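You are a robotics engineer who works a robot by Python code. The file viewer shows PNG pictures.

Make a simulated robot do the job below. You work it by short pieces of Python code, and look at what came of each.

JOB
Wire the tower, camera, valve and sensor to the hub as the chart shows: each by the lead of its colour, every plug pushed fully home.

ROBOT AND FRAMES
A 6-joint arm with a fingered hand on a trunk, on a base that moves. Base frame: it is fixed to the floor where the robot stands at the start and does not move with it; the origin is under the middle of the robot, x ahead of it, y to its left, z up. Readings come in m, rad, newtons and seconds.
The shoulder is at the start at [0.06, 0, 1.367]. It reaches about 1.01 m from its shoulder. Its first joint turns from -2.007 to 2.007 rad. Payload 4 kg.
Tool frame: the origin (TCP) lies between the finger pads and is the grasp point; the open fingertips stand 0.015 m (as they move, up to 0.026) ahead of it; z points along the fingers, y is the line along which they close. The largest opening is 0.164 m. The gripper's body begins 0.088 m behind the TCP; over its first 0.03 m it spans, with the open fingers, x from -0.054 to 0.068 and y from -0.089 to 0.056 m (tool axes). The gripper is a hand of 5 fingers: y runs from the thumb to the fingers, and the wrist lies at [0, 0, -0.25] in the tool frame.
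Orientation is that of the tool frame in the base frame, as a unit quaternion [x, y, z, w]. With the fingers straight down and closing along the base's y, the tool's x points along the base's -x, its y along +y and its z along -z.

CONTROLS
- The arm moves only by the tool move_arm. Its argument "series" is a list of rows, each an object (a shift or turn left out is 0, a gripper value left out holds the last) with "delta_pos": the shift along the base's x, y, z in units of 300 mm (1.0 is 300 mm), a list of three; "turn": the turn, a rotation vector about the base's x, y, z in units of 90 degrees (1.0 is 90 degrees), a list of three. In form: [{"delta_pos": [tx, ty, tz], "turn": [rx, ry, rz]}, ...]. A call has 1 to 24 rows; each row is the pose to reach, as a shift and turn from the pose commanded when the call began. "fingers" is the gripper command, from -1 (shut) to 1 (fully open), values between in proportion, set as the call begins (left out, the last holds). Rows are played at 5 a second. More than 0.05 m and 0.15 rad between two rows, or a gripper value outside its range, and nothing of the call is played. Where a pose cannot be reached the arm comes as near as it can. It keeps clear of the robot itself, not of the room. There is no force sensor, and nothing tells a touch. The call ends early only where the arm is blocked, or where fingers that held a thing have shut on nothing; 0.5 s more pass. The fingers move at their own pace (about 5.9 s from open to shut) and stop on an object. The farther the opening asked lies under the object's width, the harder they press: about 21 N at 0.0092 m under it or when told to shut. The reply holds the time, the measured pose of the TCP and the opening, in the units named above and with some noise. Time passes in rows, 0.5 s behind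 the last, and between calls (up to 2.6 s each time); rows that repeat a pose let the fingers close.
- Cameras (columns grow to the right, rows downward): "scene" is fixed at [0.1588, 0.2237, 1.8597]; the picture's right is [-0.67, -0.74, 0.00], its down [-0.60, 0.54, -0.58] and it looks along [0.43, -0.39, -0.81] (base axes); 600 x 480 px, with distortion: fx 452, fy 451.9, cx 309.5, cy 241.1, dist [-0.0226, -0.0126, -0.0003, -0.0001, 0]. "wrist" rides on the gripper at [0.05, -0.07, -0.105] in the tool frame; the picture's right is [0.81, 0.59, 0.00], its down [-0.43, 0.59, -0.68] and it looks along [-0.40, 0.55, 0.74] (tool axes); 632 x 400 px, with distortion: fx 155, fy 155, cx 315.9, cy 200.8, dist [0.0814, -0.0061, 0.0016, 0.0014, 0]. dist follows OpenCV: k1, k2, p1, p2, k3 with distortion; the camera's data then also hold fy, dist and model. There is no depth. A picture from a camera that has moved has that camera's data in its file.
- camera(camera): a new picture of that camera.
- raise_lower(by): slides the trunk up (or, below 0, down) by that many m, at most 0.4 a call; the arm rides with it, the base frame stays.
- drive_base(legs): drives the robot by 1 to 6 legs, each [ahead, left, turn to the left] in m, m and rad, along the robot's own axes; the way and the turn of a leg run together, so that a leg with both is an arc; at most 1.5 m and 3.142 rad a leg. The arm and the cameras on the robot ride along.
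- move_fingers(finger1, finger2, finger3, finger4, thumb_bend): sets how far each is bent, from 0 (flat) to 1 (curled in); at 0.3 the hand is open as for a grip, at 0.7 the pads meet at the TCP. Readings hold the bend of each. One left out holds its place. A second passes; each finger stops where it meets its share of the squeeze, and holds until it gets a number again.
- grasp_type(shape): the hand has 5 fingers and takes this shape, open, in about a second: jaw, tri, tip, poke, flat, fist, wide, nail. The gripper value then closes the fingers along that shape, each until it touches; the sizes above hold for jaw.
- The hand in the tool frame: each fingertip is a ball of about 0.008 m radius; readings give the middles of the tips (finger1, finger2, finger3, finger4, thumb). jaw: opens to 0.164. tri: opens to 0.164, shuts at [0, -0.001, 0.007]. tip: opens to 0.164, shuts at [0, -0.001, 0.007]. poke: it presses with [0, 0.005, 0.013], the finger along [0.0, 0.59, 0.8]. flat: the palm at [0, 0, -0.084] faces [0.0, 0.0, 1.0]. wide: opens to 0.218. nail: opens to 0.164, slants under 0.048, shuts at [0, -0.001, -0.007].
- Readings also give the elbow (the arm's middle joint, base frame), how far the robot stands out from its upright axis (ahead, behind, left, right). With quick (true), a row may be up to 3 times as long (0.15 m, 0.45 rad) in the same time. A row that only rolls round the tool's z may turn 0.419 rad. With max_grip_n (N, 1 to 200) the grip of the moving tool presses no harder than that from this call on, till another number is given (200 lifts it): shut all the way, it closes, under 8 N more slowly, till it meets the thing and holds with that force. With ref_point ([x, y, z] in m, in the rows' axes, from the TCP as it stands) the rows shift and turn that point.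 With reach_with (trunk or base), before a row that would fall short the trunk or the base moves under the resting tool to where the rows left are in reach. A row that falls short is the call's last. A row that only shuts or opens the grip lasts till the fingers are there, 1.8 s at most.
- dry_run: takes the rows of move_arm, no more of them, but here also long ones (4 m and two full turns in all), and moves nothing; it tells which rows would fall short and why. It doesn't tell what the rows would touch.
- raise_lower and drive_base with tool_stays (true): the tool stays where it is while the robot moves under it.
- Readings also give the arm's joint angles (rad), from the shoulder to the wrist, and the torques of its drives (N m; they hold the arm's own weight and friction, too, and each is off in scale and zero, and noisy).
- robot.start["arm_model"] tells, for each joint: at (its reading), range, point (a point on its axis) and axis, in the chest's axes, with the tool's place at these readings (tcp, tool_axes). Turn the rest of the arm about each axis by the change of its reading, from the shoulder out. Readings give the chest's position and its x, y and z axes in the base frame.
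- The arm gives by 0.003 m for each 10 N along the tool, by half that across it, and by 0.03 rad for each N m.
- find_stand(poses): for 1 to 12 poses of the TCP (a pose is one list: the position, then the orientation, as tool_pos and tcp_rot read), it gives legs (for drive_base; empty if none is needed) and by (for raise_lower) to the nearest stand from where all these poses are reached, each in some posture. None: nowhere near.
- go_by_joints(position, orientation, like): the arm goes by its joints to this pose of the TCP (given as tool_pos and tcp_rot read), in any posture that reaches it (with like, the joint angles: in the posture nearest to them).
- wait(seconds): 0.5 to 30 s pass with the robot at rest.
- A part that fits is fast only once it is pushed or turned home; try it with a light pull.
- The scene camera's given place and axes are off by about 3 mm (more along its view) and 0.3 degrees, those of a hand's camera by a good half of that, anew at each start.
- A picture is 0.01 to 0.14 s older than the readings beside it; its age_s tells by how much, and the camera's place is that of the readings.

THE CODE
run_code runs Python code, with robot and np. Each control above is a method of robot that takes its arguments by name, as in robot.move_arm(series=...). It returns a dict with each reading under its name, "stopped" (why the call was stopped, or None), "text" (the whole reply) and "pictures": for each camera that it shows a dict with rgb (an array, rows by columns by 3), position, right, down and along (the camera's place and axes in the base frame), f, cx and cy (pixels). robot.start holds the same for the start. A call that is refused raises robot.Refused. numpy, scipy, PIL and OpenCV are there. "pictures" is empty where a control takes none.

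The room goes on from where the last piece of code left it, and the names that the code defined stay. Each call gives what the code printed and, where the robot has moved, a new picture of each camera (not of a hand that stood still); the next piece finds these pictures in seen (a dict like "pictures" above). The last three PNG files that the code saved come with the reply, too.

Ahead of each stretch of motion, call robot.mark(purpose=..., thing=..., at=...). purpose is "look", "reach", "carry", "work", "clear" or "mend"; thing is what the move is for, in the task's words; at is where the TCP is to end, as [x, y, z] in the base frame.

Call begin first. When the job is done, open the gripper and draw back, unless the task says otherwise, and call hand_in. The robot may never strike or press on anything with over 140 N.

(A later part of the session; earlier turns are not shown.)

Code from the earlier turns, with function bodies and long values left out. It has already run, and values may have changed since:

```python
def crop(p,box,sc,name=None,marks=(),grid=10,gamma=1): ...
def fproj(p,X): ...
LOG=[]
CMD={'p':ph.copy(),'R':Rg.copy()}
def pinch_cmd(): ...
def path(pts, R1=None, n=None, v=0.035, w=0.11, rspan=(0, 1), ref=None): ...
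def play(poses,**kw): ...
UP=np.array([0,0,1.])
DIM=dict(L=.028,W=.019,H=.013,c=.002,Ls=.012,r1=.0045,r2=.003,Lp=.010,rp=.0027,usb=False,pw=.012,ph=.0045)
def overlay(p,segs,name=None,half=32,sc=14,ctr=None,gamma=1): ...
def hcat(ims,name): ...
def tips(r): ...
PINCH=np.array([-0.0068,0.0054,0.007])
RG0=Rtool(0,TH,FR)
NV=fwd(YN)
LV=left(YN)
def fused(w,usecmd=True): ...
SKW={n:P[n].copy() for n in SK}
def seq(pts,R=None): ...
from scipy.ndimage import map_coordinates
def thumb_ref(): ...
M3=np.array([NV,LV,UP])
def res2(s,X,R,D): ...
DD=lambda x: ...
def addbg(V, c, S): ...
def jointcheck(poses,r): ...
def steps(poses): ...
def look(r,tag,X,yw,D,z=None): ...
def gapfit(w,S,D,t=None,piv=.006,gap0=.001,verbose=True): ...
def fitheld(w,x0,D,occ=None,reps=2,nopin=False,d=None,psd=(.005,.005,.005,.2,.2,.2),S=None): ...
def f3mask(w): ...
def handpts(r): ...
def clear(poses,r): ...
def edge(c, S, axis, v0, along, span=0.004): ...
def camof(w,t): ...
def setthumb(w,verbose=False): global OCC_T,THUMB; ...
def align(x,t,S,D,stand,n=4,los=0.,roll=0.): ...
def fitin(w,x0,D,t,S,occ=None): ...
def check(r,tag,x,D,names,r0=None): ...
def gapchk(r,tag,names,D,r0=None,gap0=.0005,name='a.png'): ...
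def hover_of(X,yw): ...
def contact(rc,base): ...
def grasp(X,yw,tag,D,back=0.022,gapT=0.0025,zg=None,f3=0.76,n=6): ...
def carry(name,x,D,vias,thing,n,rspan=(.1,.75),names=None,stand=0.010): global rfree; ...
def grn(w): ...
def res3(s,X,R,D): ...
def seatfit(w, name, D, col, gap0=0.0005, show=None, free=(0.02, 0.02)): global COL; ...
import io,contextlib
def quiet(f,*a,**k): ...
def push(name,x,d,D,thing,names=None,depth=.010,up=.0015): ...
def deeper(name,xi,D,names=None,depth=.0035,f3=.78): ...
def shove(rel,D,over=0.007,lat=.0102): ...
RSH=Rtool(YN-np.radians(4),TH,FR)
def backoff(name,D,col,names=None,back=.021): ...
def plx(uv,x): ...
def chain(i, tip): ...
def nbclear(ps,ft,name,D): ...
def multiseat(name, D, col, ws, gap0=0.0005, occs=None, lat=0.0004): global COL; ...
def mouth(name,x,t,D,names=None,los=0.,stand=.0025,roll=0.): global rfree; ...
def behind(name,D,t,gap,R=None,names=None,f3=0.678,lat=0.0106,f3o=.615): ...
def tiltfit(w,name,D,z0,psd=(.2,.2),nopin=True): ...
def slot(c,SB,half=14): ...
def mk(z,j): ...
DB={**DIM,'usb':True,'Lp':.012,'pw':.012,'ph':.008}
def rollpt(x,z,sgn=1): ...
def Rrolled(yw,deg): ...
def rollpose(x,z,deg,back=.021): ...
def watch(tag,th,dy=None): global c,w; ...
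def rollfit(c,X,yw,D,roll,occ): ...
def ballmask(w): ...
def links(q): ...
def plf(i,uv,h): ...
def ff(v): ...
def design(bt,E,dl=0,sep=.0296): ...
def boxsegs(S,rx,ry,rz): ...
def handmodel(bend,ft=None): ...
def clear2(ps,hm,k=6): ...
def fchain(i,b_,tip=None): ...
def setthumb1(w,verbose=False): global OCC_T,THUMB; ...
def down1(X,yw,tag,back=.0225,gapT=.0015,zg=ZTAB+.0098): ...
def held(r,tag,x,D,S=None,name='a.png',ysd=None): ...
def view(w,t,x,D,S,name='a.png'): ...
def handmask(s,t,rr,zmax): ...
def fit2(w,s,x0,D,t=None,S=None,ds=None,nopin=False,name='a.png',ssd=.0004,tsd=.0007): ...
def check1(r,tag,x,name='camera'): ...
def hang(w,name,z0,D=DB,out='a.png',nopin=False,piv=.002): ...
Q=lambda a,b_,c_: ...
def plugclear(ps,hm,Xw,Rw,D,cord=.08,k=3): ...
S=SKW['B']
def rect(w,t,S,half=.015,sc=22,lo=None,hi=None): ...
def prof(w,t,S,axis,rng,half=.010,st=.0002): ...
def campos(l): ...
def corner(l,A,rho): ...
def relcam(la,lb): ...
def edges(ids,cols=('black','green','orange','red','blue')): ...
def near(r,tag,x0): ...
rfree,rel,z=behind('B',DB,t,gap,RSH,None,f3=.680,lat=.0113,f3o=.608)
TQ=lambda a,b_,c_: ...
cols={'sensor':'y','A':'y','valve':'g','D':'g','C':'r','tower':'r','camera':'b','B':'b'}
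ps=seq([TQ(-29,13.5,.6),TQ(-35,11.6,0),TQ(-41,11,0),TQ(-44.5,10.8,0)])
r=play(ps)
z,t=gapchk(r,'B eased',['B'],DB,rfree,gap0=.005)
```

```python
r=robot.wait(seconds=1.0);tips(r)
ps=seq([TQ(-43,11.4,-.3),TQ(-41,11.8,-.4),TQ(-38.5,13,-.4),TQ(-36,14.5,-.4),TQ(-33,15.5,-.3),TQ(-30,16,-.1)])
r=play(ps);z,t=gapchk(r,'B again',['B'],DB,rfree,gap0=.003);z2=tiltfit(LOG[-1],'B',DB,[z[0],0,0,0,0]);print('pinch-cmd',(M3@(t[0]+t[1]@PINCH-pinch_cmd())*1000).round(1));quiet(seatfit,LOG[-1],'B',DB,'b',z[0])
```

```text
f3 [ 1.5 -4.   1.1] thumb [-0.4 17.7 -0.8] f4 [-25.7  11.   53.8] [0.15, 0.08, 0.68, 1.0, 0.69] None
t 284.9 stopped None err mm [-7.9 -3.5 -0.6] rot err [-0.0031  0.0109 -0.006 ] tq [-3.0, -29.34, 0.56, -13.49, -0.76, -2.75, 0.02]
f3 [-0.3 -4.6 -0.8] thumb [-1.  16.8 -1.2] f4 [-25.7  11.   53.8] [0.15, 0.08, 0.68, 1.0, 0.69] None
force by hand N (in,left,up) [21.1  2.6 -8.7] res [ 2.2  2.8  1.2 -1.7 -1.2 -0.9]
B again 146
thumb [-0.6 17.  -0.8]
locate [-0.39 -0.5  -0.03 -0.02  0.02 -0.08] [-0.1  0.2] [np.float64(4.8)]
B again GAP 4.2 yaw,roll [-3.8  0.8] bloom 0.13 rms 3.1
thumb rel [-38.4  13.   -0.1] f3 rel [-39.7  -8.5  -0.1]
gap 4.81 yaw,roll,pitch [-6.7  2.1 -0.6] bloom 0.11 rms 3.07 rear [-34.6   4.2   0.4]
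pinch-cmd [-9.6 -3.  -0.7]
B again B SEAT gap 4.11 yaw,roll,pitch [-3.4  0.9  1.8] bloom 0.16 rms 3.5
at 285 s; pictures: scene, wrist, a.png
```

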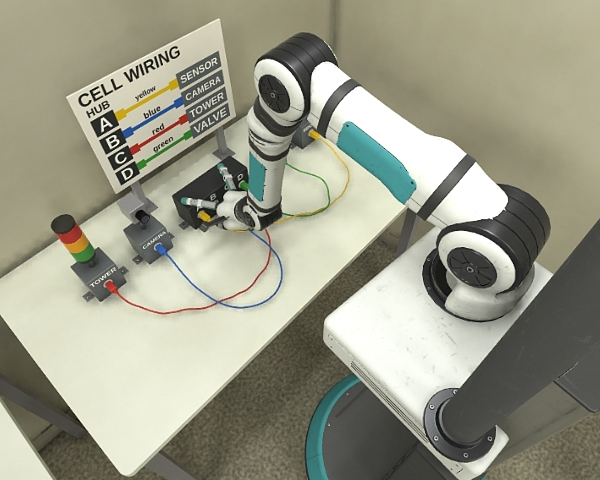

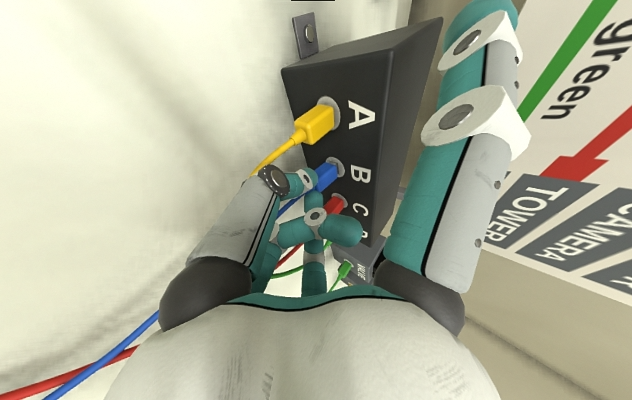

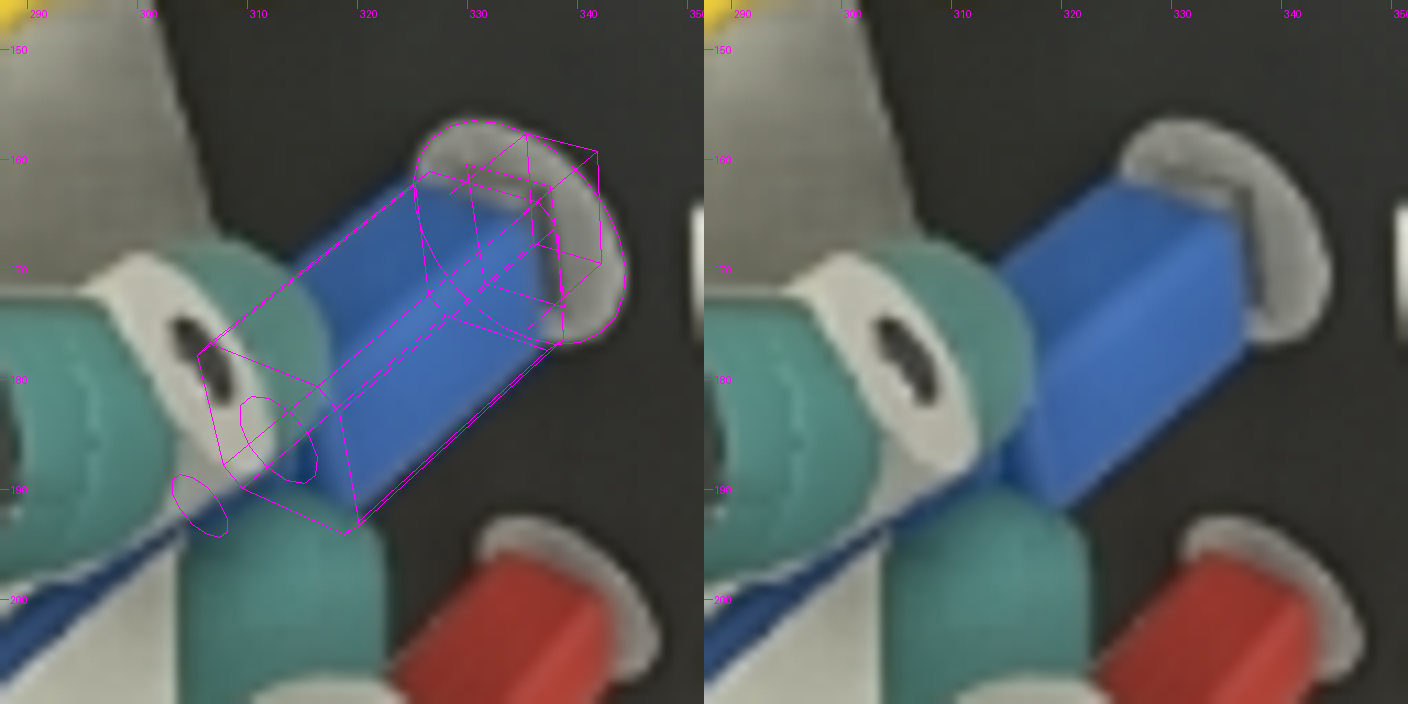

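```python
ps=seq([TQ(-28,15,-.1),TQ(-26,14,0),TQ(-24.5,13,0),TQ(-23,12.2,0)])
r=play(ps);z,t=gapchk(r,'B again2',['B'],DB,rfree,gap0=.002);z2=tiltfit(LOG[-1],'B',DB,[z[0],0,0,0,0]);print('pinch-cmd',(M3@(t[0]+t[1]@PINCH-pinch_cmd())*1000).round(1));quiet(seatfit,LOG[-1],'B',DB,'b',z[0])
```

```text
t 286.2 stopped None err mm [-11.2  -0.7  -1.3] rot err [-0.0034  0.0135 -0.0019] tq [-0.18, -31.34, 0.03, -15.42, -0.41, -3.52, 0.05]
f3 [-0.6 -4.7  1. ] thumb [-1.3 16.9  0.1] f4 [-25.7  11.   53.8] [0.15, 0.08, 0.68, 1.0, 0.69] None
force by hand N (in,left,up) [25.  -0.3 -8.8] res [-0.1  3.3  0.9 -0.3 -1.3 -1.5]
B again2 147
thumb [-1.  17.2 -0.6]
locate [-0.64 -1.07  0.22 -0.03 -0.01 -0.16] [-0.   0.4] [np.float64(4.5)]
B again2 GAP -0.36 yaw,roll [-1.1  1.8] bloom 0.17 rms 3.3
thumb rel [-34.   12.2   0.3] f3 rel [-35.2  -9.8   2. ]
gap -0.32 yaw,roll,pitch [-1.9  2.2  0.1] bloom 0.16 rms 3.26 rear [-29.7   1.   -0. ]
pinch-cmd [-11.9  -0.3  -0.6]
B again2 B SEAT gap -0.37 yaw,roll,pitch [-1.   0.8  0.4] bloom 0.15 rms 3.3
at 286 s; pictures: scene, wrist, a.png
```

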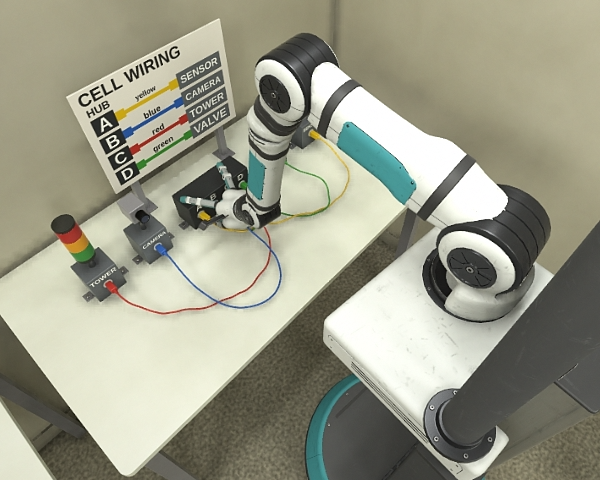

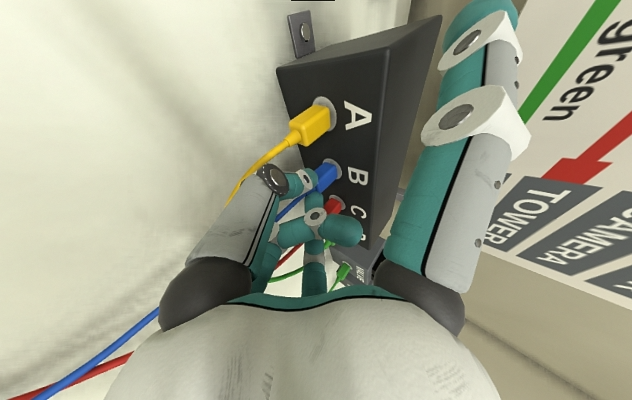

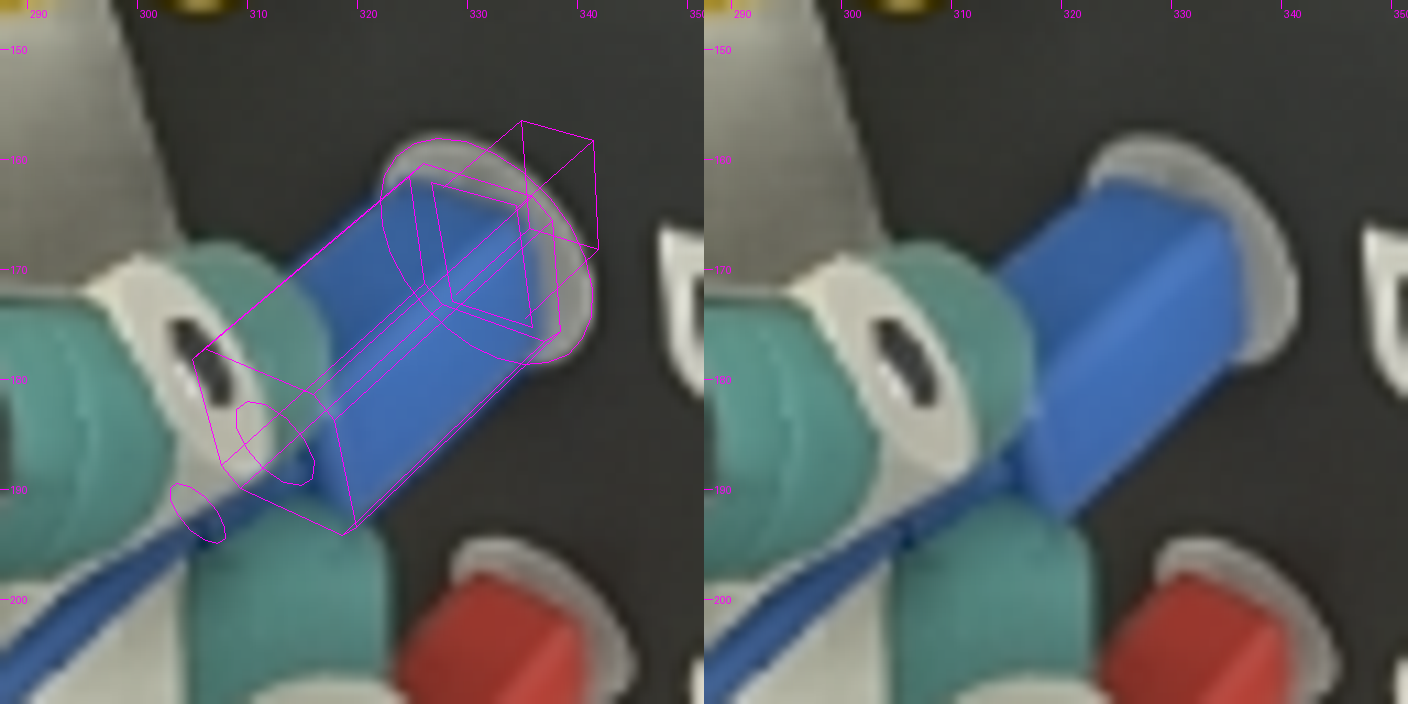

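```python
ps=seq([TQ(-29,11.8,0),TQ(-37,11.6,0),TQ(-46,11.5,.3)]);robot.mark(purpose='clear',thing='blue plug in hub socket B',at=ps[-1][0].tolist())
r=play(ps);z,t=gapchk(r,'B free',['B'],DB,rfree);quiet(seatfit,LOG[-1],'B',DB,'b')
o=multiseat('B',DB,'b',LOG[-1:]);oA=multiseat('A',DIM,'y',[LOG[-1],LOG[145],LOG[138]]);oC=multiseat('C',DIM,'r',[LOG[-1],LOG[145],LOG[138]]);setthumb(LOG[-1]);COL='b'
w=LOG[-1];hcat([overlay(oA[1][0],oA[2],half=34,sc=10,ctr=fproj(oA[1][0],SKW['A']-.01*NV).round()),crop(w,(290,80,358,148),10),overlay(oC[1][0],oC[2],half=17,sc=20,ctr=fproj(oC[1][0],SKW['C']-.01*NV).round())],'b.png')
```

```text
t 287.2 stopped None err mm [-0.3 -1.2  0.1] rot err [-0.0007  0.0029 -0.0018] tq [0.13, -22.94, 0.26, -4.39, 0.03, -0.99, 0.04]
f3 [-1.2 -4.8 -0.6] thumb [-1.5 17.6  0.4] f4 [-25.7  11.   53.8] [0.15, 0.08, 0.68, 1.0, 0.68] None
force by hand N (in,left,up) [ 2.3 -0.3 -2.3] res [-0.8 -0.4 -0.2  0.5  0.2 -0.3]
B free 148
thumb [-1.2 18.4 -1.2]
locate [-0.07 -0.17  0.06 -0.01 -0.01 -0.03] [0.  0.1] [np.float64(2.7)]
B free GAP -0.39 yaw,roll [0.7 1.2] bloom 0.15 rms 2.8
thumb rel [-45.9  11.3   0.9] f3 rel [-47.6 -11.8   1.4]
B free B SEAT gap -0.38 yaw,roll,pitch [ 0.9  0.8 -0.3] bloom 0.15 rms 2.8
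B ['B free'] gap -0.21 yaw,roll,pitch [ 0.4  1.8 -0.3] left,up [0.01 0.11] bloom 0.13 rms 2.8
A ['B free', 'B eased', 'B behind'] gap 0.43 yaw,roll,pitch [2.4 6.8 0.8] left,up [-0.32 -0.16] bloom 0.19 rms 4.6
C ['B free', 'B eased', 'B behind'] gap 0.65 yaw,roll,pitch [ 0.6  4.8 -0.8] left,up [-0.11  0.08] bloom 0.14 rms 3.2
thumb [-1.2 18.4 -1.2]
at 287 s; pictures: scene, wrist, a.png
```

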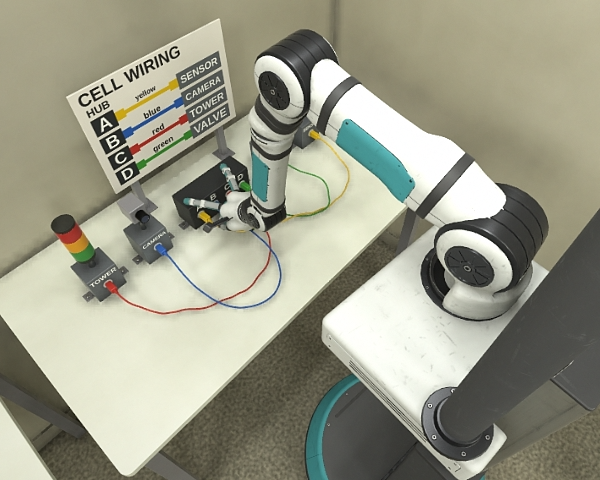

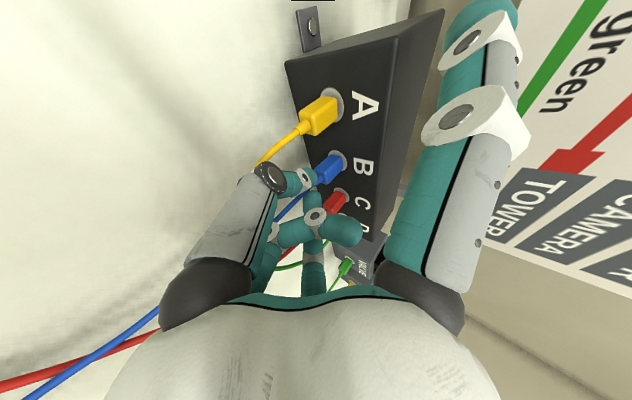

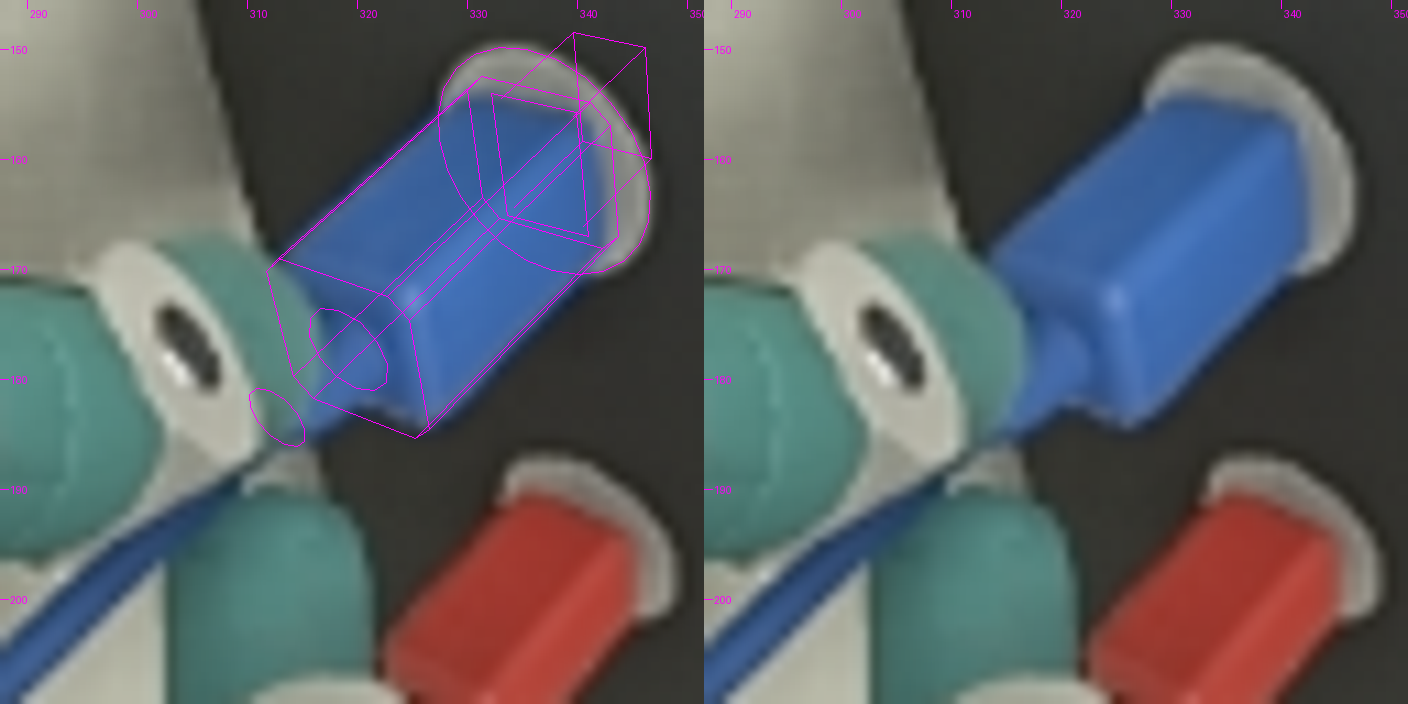

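```python
def cordpos(l,name,col,ups=(0,-.001,-.002,-.004),ins=(-.040,-.046,-.054,-.066)):
    c=camof(l,l['t']);S_=SKW[name];out=[]
    im=l['rgb'].astype(np.float32);R_,G_,B_=im[...,0],im[...,1],im[...,2]
    sc={'y':np.minimum(R_,G_)-B_-25,'r':R_-G_-20,'g':G_-np.maximum(R_,B_)-25}[col].clip(0)
    for a_,u_ in zip(ins,ups):
        ls=np.arange(-.014,.014,.0002);v=map_coordinates(sc,fproj(c,S_+a_*NV+u_*UP+ls[:,None]*LV).T[::-1],order=1);m=v>v.max()*.4
        out.append((round(a_*1000),round(float(ls[m].mean())*1000,1),round(float(np.ptp(ls[m]))*1000,1)) if v.max()>8 else None)
    print(l['tag'],name,out)
for i in (148,145,138,133,137): cordpos(LOG[i],'A','y')
cordpos(LOG[81],'C','r');cordpos(LOG[71],'D','g')
for i in (148,133,137): o=multiseat('A',DIM,'y',[LOG[i]],lat=.0001)
setthumb(LOG[-1]);COL='b';w=LOG[-1]
hcat([overlay(oA[1][0],oA[2],half=34,sc=10,ctr=fproj(oA[1][0],SKW['A']-.01*NV).round()),crop(w,(290,80,358,148),10)],'b.png')
```

```text
B free A [(-40, -1.4, 6.4), (-46, -2.4, 4.8), (-54, -3.3, 4.6), (-66, -5.8, 4.8)]
B eased A [(-40, -1.3, 6.6), (-46, -2.3, 4.6), (-54, -3.1, 4.6), (-66, -5.6, 4.8)]
B behind A [(-40, -1.2, 6.4), (-46, -2.3, 4.6), (-54, -3.2, 4.8), (-66, -5.7, 5.0)]
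B mouth2 A [(-40, -1.3, 6.6), (-46, -2.1, 4.6), (-54, -2.1, 3.0), (-66, -3.5, 1.8)]
B in3 A [(-40, -1.2, 6.4), None, None, None]
C free C [(-40, -4.1, 4.2), (-46, -4.8, 5.2), (-54, -5.8, 6.0), (-66, -9.9, 6.6)]
D free2 D [None, None, None, None]
A ['B free'] gap 0.8 yaw,roll,pitch [2.3 6.7 0.3] left,up [-0.1   0.07] bloom 0.14 rms 4.7
A ['B mouth2'] gap 0.91 yaw,roll,pitch [2.4 6.7 0.5] left,up [-0.18  0.05] bloom 0.15 rms 4.7
A ['B in3'] gap 0.61 yaw,roll,pitch [2.6 5.8 0.6] left,up [-0.17  0.09] bloom 0.14 rms 4.7
thumb [-1.2 18.4 -1.2]
at 287 s; pictures: b.png
```

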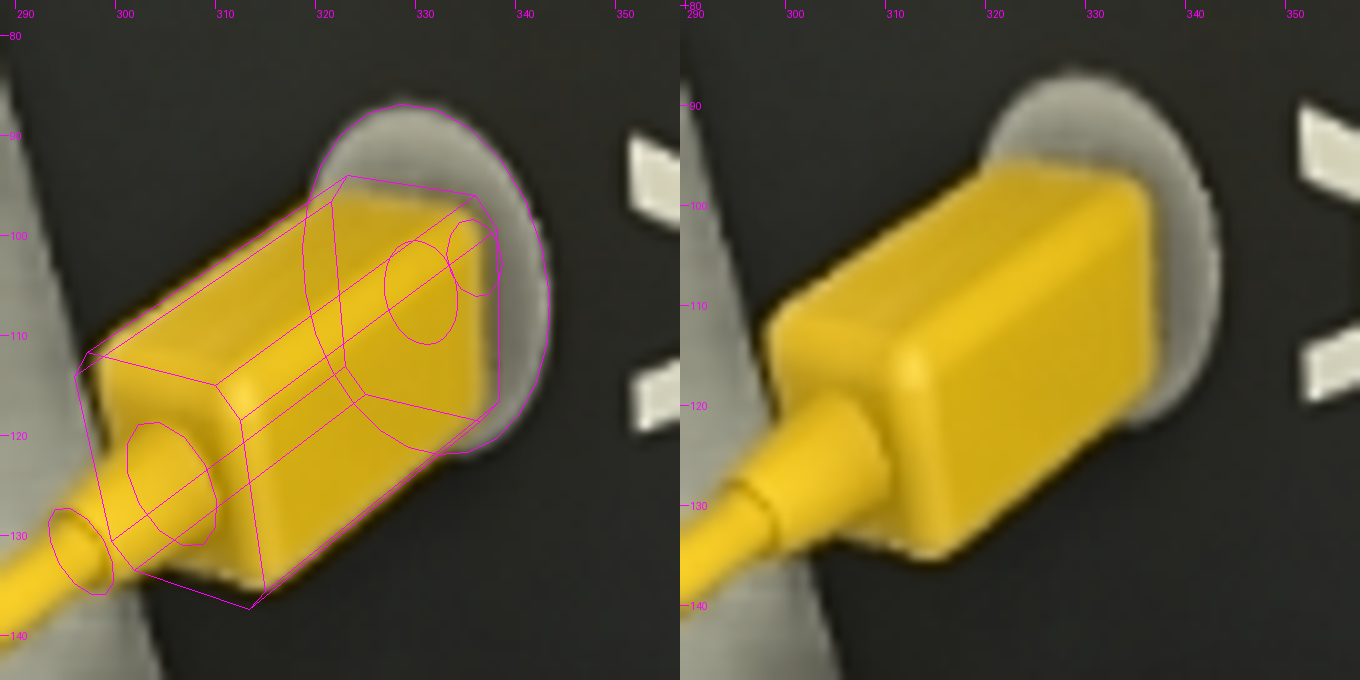

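```python
REF=PINCH+RG0.T@np.array([-.0009,.0173,-.0007])
def hop(name,col,lat,thing,n=8):
    global rfree,COL,S
    COL=col;S=SKW[name];p0=CMD['p']+CMD['R']@REF;e=S-.0445*NV+lat*LV
    ps=path([p0+.013*UP,p0+.021*UP+.25*(e-p0),e+.021*UP+.25*(p0-e),e+.013*UP,e],RSH,n=n,ref=REF);steps(ps);assert clear2(ps,handmodel(r['bend'],r['fingertips']),3)>.006;clear2([(ps[-1][0]+.012*NV,RSH)],handmodel(r['bend'],r['fingertips']),3)
    robot.mark(purpose='reach',thing=thing,at=ps[-1][0].tolist());r_=play(ps);rfree=r_
    z,t=gapchk(r_,name+' behind3',[name],DIM);quiet(seatfit,LOG[-1],name,DIM,col);cordpos(LOG[-1],name,col)
    return r_,t,M3@(t[0]+t[1]@thumb_ref()-S)
r,t,rel=hop('A','y',.0096,'shoulder of the yellow plug in hub socket A')
```

```text
8 rows; max step 0.012 2.6648993941672352e-17
clear [('f1.0', 'hub', 24.7), ('f1.0', 'camera', 31.8), ('f1.1', 'hub', 36.2)]
clear [('th.0', 'hub', 25.1), ('f3.0', 'hub', 26.3), ('f1.0', 'camera', 31.8)]
t 289.2 stopped None err mm [ 0.1 -0.9 -0.8] rot err [-0.0007  0.0029 -0.0018] tq [-0.58, -23.99, -0.62, -3.88, 0.15, -1.04, 0.04]
f3 [ 0.8 -4.9  1.7] thumb [-0.6 16.6 -0.3] f4 [-25.7  11.   53.8] [0.15, 0.08, 0.68, 1.0, 0.69] None
A behind3 149
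thumb [-0.8 17.4 -0.8]
locate [ 0.13 -0.35  0.49 -0.   -0.1  -0.07] [0.2 0.1] [np.float64(5.0)]
A behind3 GAP 1.24 yaw,roll [1.1 6.8] bloom 0.17 rms 4.4
thumb rel [-45.    8.6  -0.1] f3 rel [-45.  -13.7   2.5]
A behind3 A SEAT gap 1.37 yaw,roll,pitch [ 0.9  7.1 -0.7] bloom 0.19 rms 4.5
A behind3 A [None, None, (-54, -4.6, 4.0), (-66, -5.9, 6.2)]
at 289 s; pictures: scene, wrist, a.png
```

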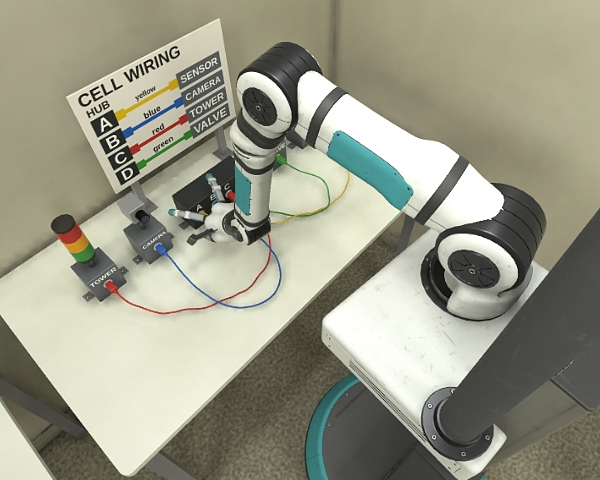

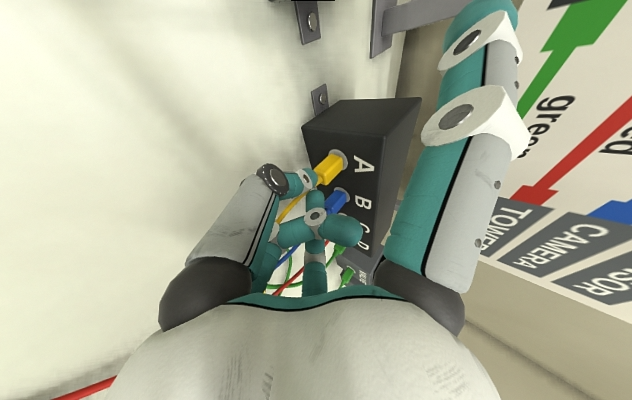

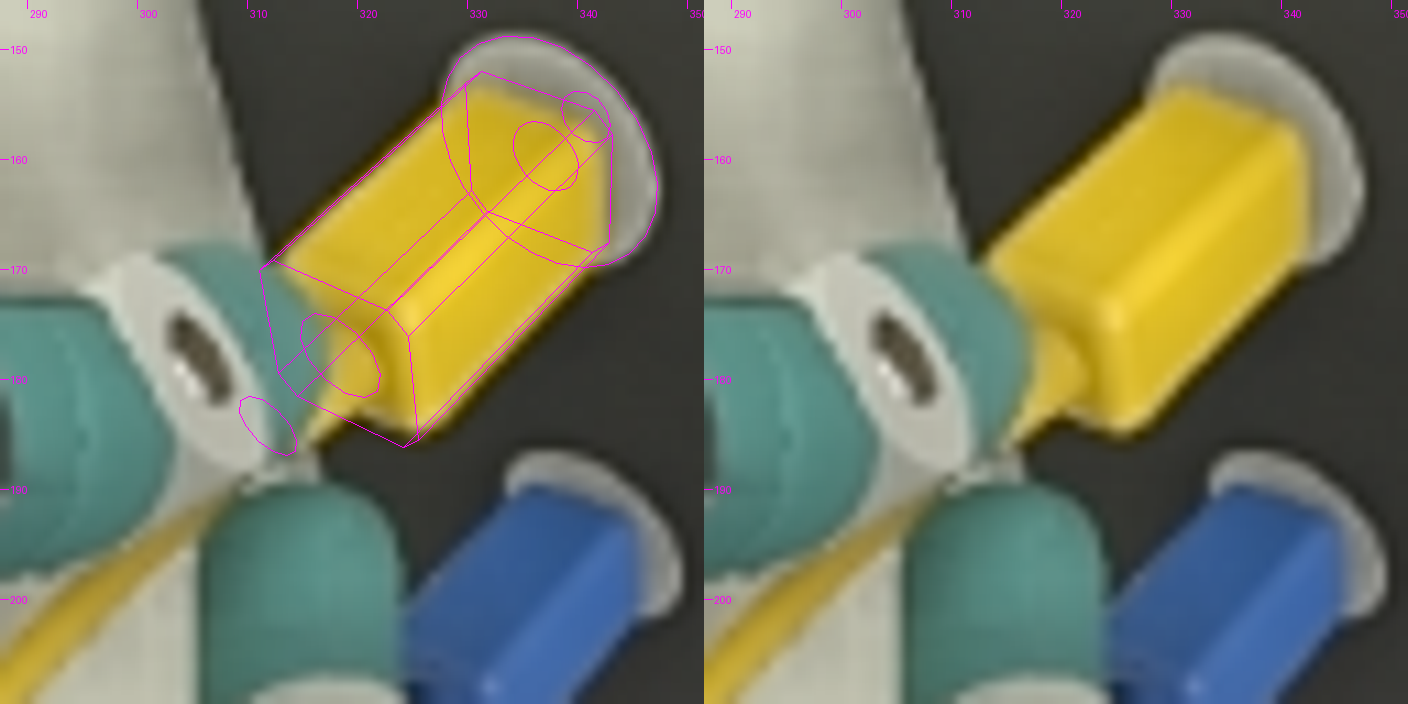

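```python
def press(name,col,thing,l0):
    global TQ
    b0=pinch_cmd();r0=rel.copy();TQ=lambda a,b_,c_:b0+M3.T@(np.array([a,b_,c_])/1000-r0)
    ps=seq([TQ(-40,l0,-.5),TQ(-36,(l0+11.5)/2,-.5),TQ(-32,11.4,-.4),TQ(-28,11.5,-.2),TQ(-24.5,11.5,0)])
    robot.mark(purpose='work',thing=thing,at=(ps[-1][0]-.010*NV).tolist());r_=play(ps)
    z,t=gapchk(r_,name+' pressed',[name],DIM,rfree);print('pinch-cmd',(M3@(t[0]+t[1]@PINCH-pinch_cmd())*1000).round(1));quiet(seatfit,LOG[-1],name,DIM,col);return r_,t
r,t=press('A','y','yellow plug home in hub socket A',10.3)
```

```text
t 290.7 stopped None err mm [-10.3  -1.4  -1.4] rot err [-0.0034  0.0135 -0.0019] tq [-0.09, -31.14, 0.26, -14.44, -0.41, -3.18, 0.0]
f3 [ 0.9 -3.8  0.3] thumb [-0.6 16.6 -0.3] f4 [-25.7  11.   53.8] [0.15, 0.08, 0.68, 1.0, 0.69] None
force by hand N (in,left,up) [22.9  0.5 -8.3] res [ 0.7  3.5  1.3 -1.  -1.4 -0.4]
A pressed 150
thumb [-0.4 17.  -0.9]
locate [ 0.16 -0.52  0.69 -0.01 -0.11 -0.08] [0.2 0.2] [np.float64(4.7)]
A pressed GAP 1.16 yaw,roll [-2.1  4.5] bloom 0.14 rms 5.5
thumb rel [-35.3  11.1  -0.8] f3 rel [-35.4  -9.7   0.4]
pinch-cmd [-11.7  -1.   -0.6]
A pressed A SEAT gap 1.12 yaw,roll,pitch [-2.   4.8  0.8] bloom 0.14 rms 5.5
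at 291 s; pictures: scene, wrist, a.png
```

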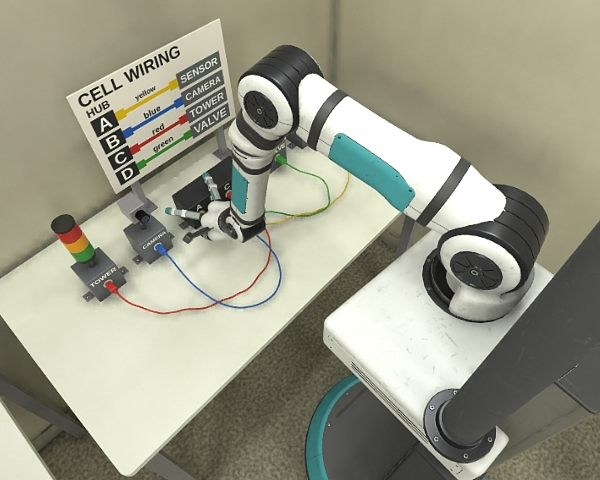

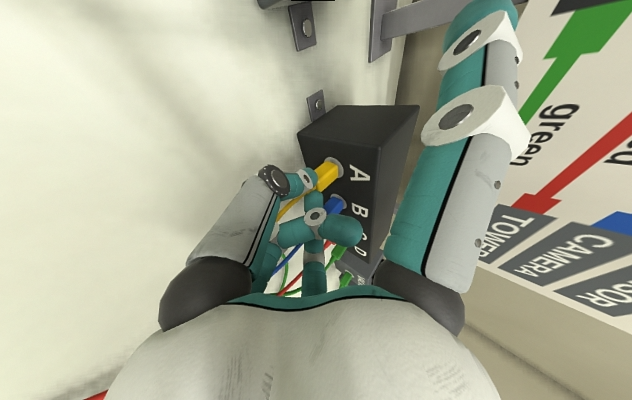

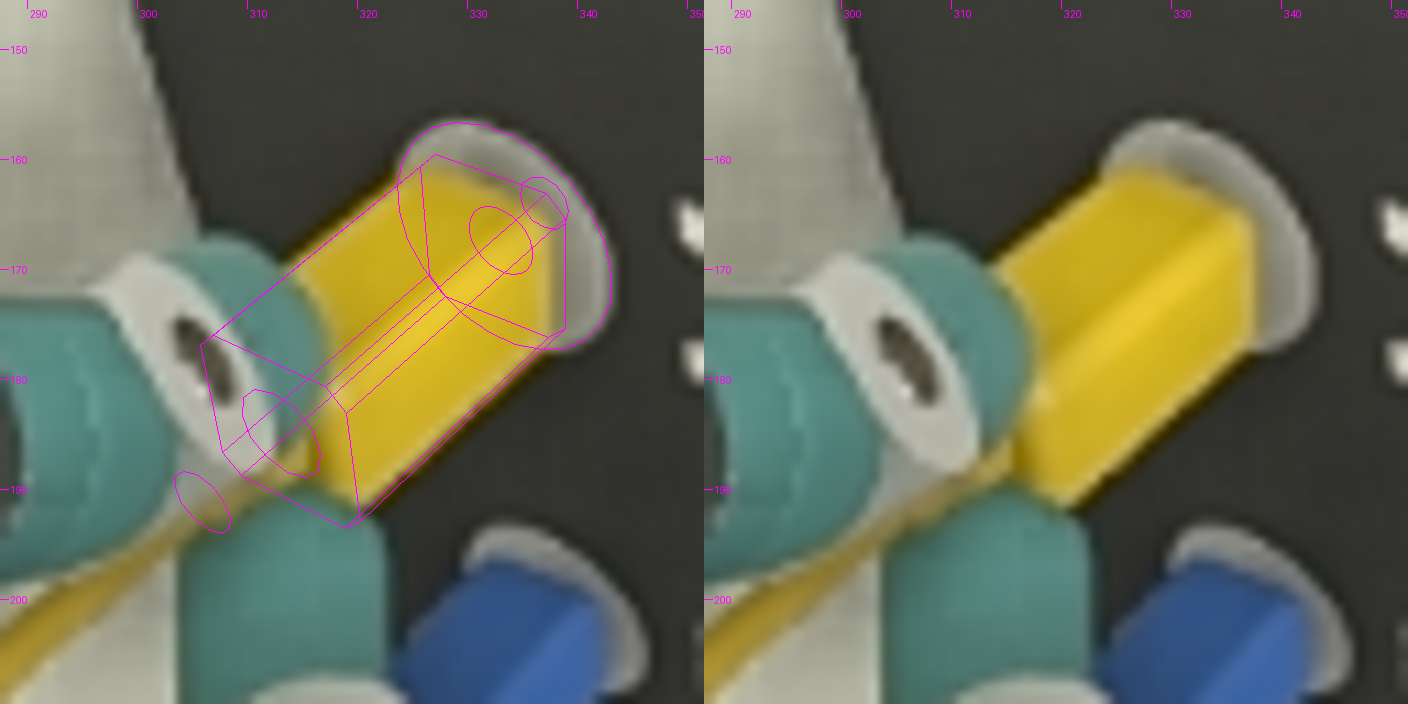

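```python
ps=seq([TQ(-24,10.2,.2),TQ(-23.5,8.8,.4),TQ(-23,8.2,.2)])
r=play(ps);z,t=gapchk(r,'A rock1',['A'],DIM,rfree);print('pinch-cmd',(M3@(t[0]+t[1]@PINCH-pinch_cmd())*1000).round(1));quiet(seatfit,LOG[-1],'A',DIM,'y')
hcat([rect(LOG[i],LOG[i]['t'],SKW[n_],sc=10) for i,n_ in((149,'A'),(150,'A'),(-1,'A'),(28,'A'),(42,'sensor'))],'b.png')
```

```text
t 291.7 stopped None err mm [-9.7  0.8 -0.7] rot err [-0.0047  0.0154 -0.0003] tq [2.8, -29.76, 0.18, -14.36, 0.12, -3.3, 0.18]
f3 [-1.5 -4.4  0.2] thumb [-1.9 17.4 -0.7] f4 [-25.7  11.   53.8] [0.15, 0.08, 0.68, 1.0, 0.68] None
force by hand N (in,left,up) [ 24.9  -3.3 -10.3] res [-0.2  2.3  0.6 -0.3 -0.8 -3.5]
A rock1 151
thumb [-1.1 18.  -1. ]
locate [-0.21 -0.8   0.47 -0.02 -0.06 -0.11] [0.1 0.3] [np.float64(5.2)]
A rock1 GAP 0.82 yaw,roll [0.2 6.5] bloom 0.12 rms 5.2
thumb rel [-33.8  10.5  -0.7] f3 rel [-35.8 -11.9   0.7]
pinch-cmd [-11.1   0.6  -0.6]
A rock1 A SEAT gap 0.73 yaw,roll,pitch [ 0.5  6.4 -0.2] bloom 0.16 rms 5.3
at 292 s; pictures: scene, wrist, a.png, b.png
```

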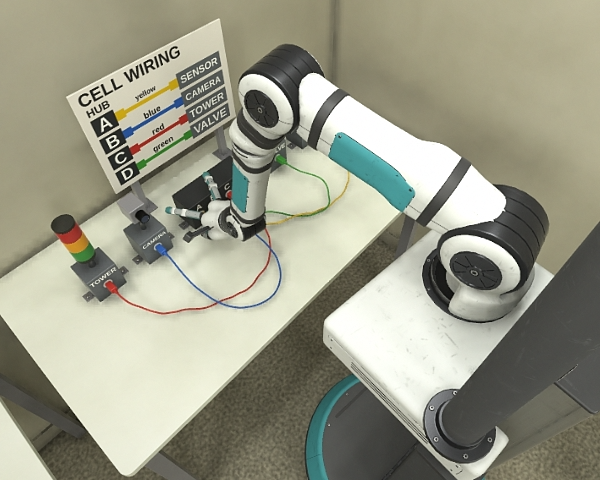

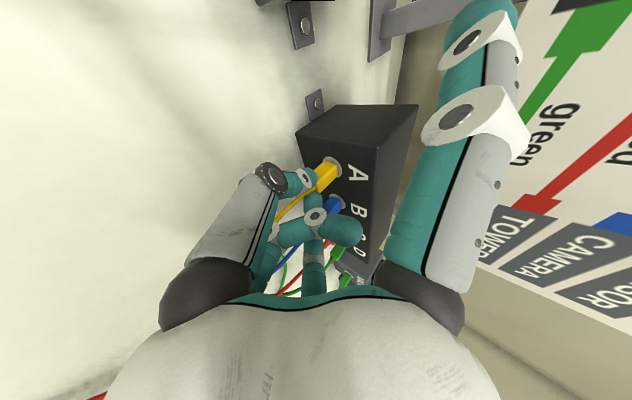

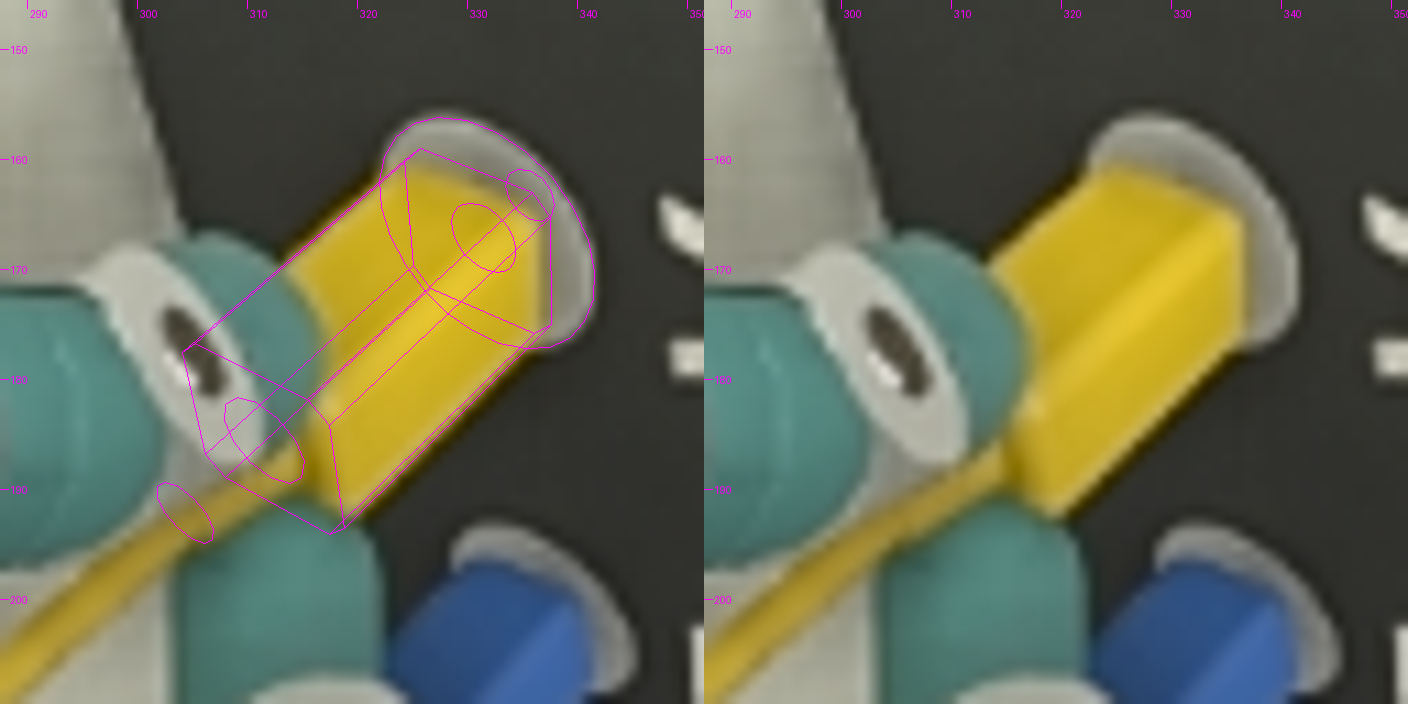

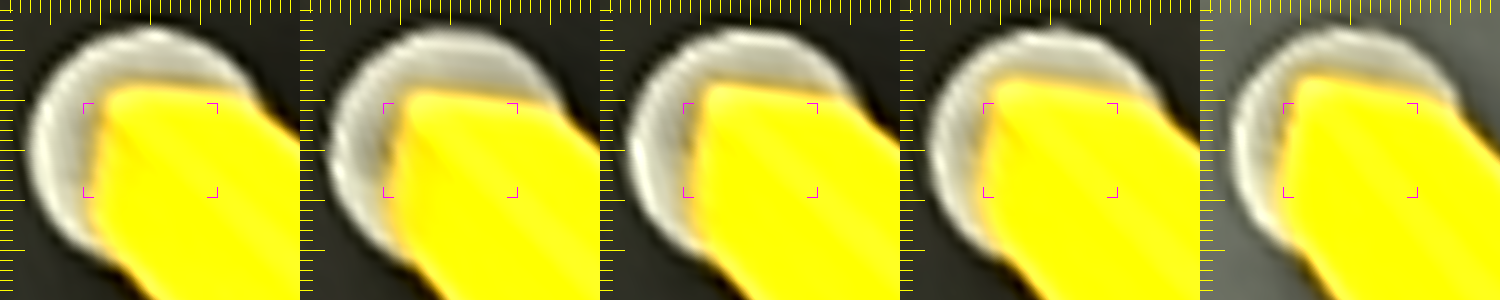

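```python
ps=seq([TQ(-22,9.8,1.8),TQ(-21.5,12,2.0),TQ(-21.5,14,.6),TQ(-21.5,13.8,-1.2),TQ(-21.5,11.5,-2.2),TQ(-21.5,9,-1.2),TQ(-21.5,8.8,.4),TQ(-21.5,11.3,.3)])
r=play(ps);z,t=gapchk(r,'A rock2',['A'],DIM,rfree);print('pinch-cmd',(M3@(t[0]+t[1]@PINCH-pinch_cmd())*1000).round(1));quiet(seatfit,LOG[-1],'A',DIM,'y')
hcat([rect(LOG[i],LOG[i]['t'],SKW[n_],sc=10) for i,n_ in((149,'A'),(151,'A'),(-1,'A'),(28,'A'),(42,'sensor'))],'b.png')
```

```text
t 293.5 stopped None err mm [-11.2  -2.6  -0.7] rot err [-0.0011  0.0163 -0.0034] tq [-1.26, -32.22, 0.28, -17.25, -0.75, -3.51, -0.03]
f3 [ 0.  -2.4 -0.6] thumb [-1.3 18.5 -1.4] f4 [-25.7  11.   53.8] [0.15, 0.08, 0.69, 1.0, 0.68] None
force by hand N (in,left,up) [ 29.4   2.1 -11.8] res [ 1.7  4.   1.9 -1.8 -1.8 -0.1]
A rock2 152
thumb [-1.1 19.1 -1.8]
locate [-0.42 -0.5  -0.06 -0.02  0.02 -0.07] [-0.1  0.2] [np.float64(5.3)]
A rock2 GAP 0.37 yaw,roll [-1.2  4.1] bloom 0.13 rms 5.8
thumb rel [-34.2  11.5  -1.2] f3 rel [-34.7 -10.   -0. ]
pinch-cmd [-13.2  -2.6  -0.5]
A rock2 A SEAT gap 0.46 yaw,roll,pitch [-1.8  5.4 -0. ] bloom 0.12 rms 5.7
at 294 s; pictures: scene, wrist, a.png, b.png
```

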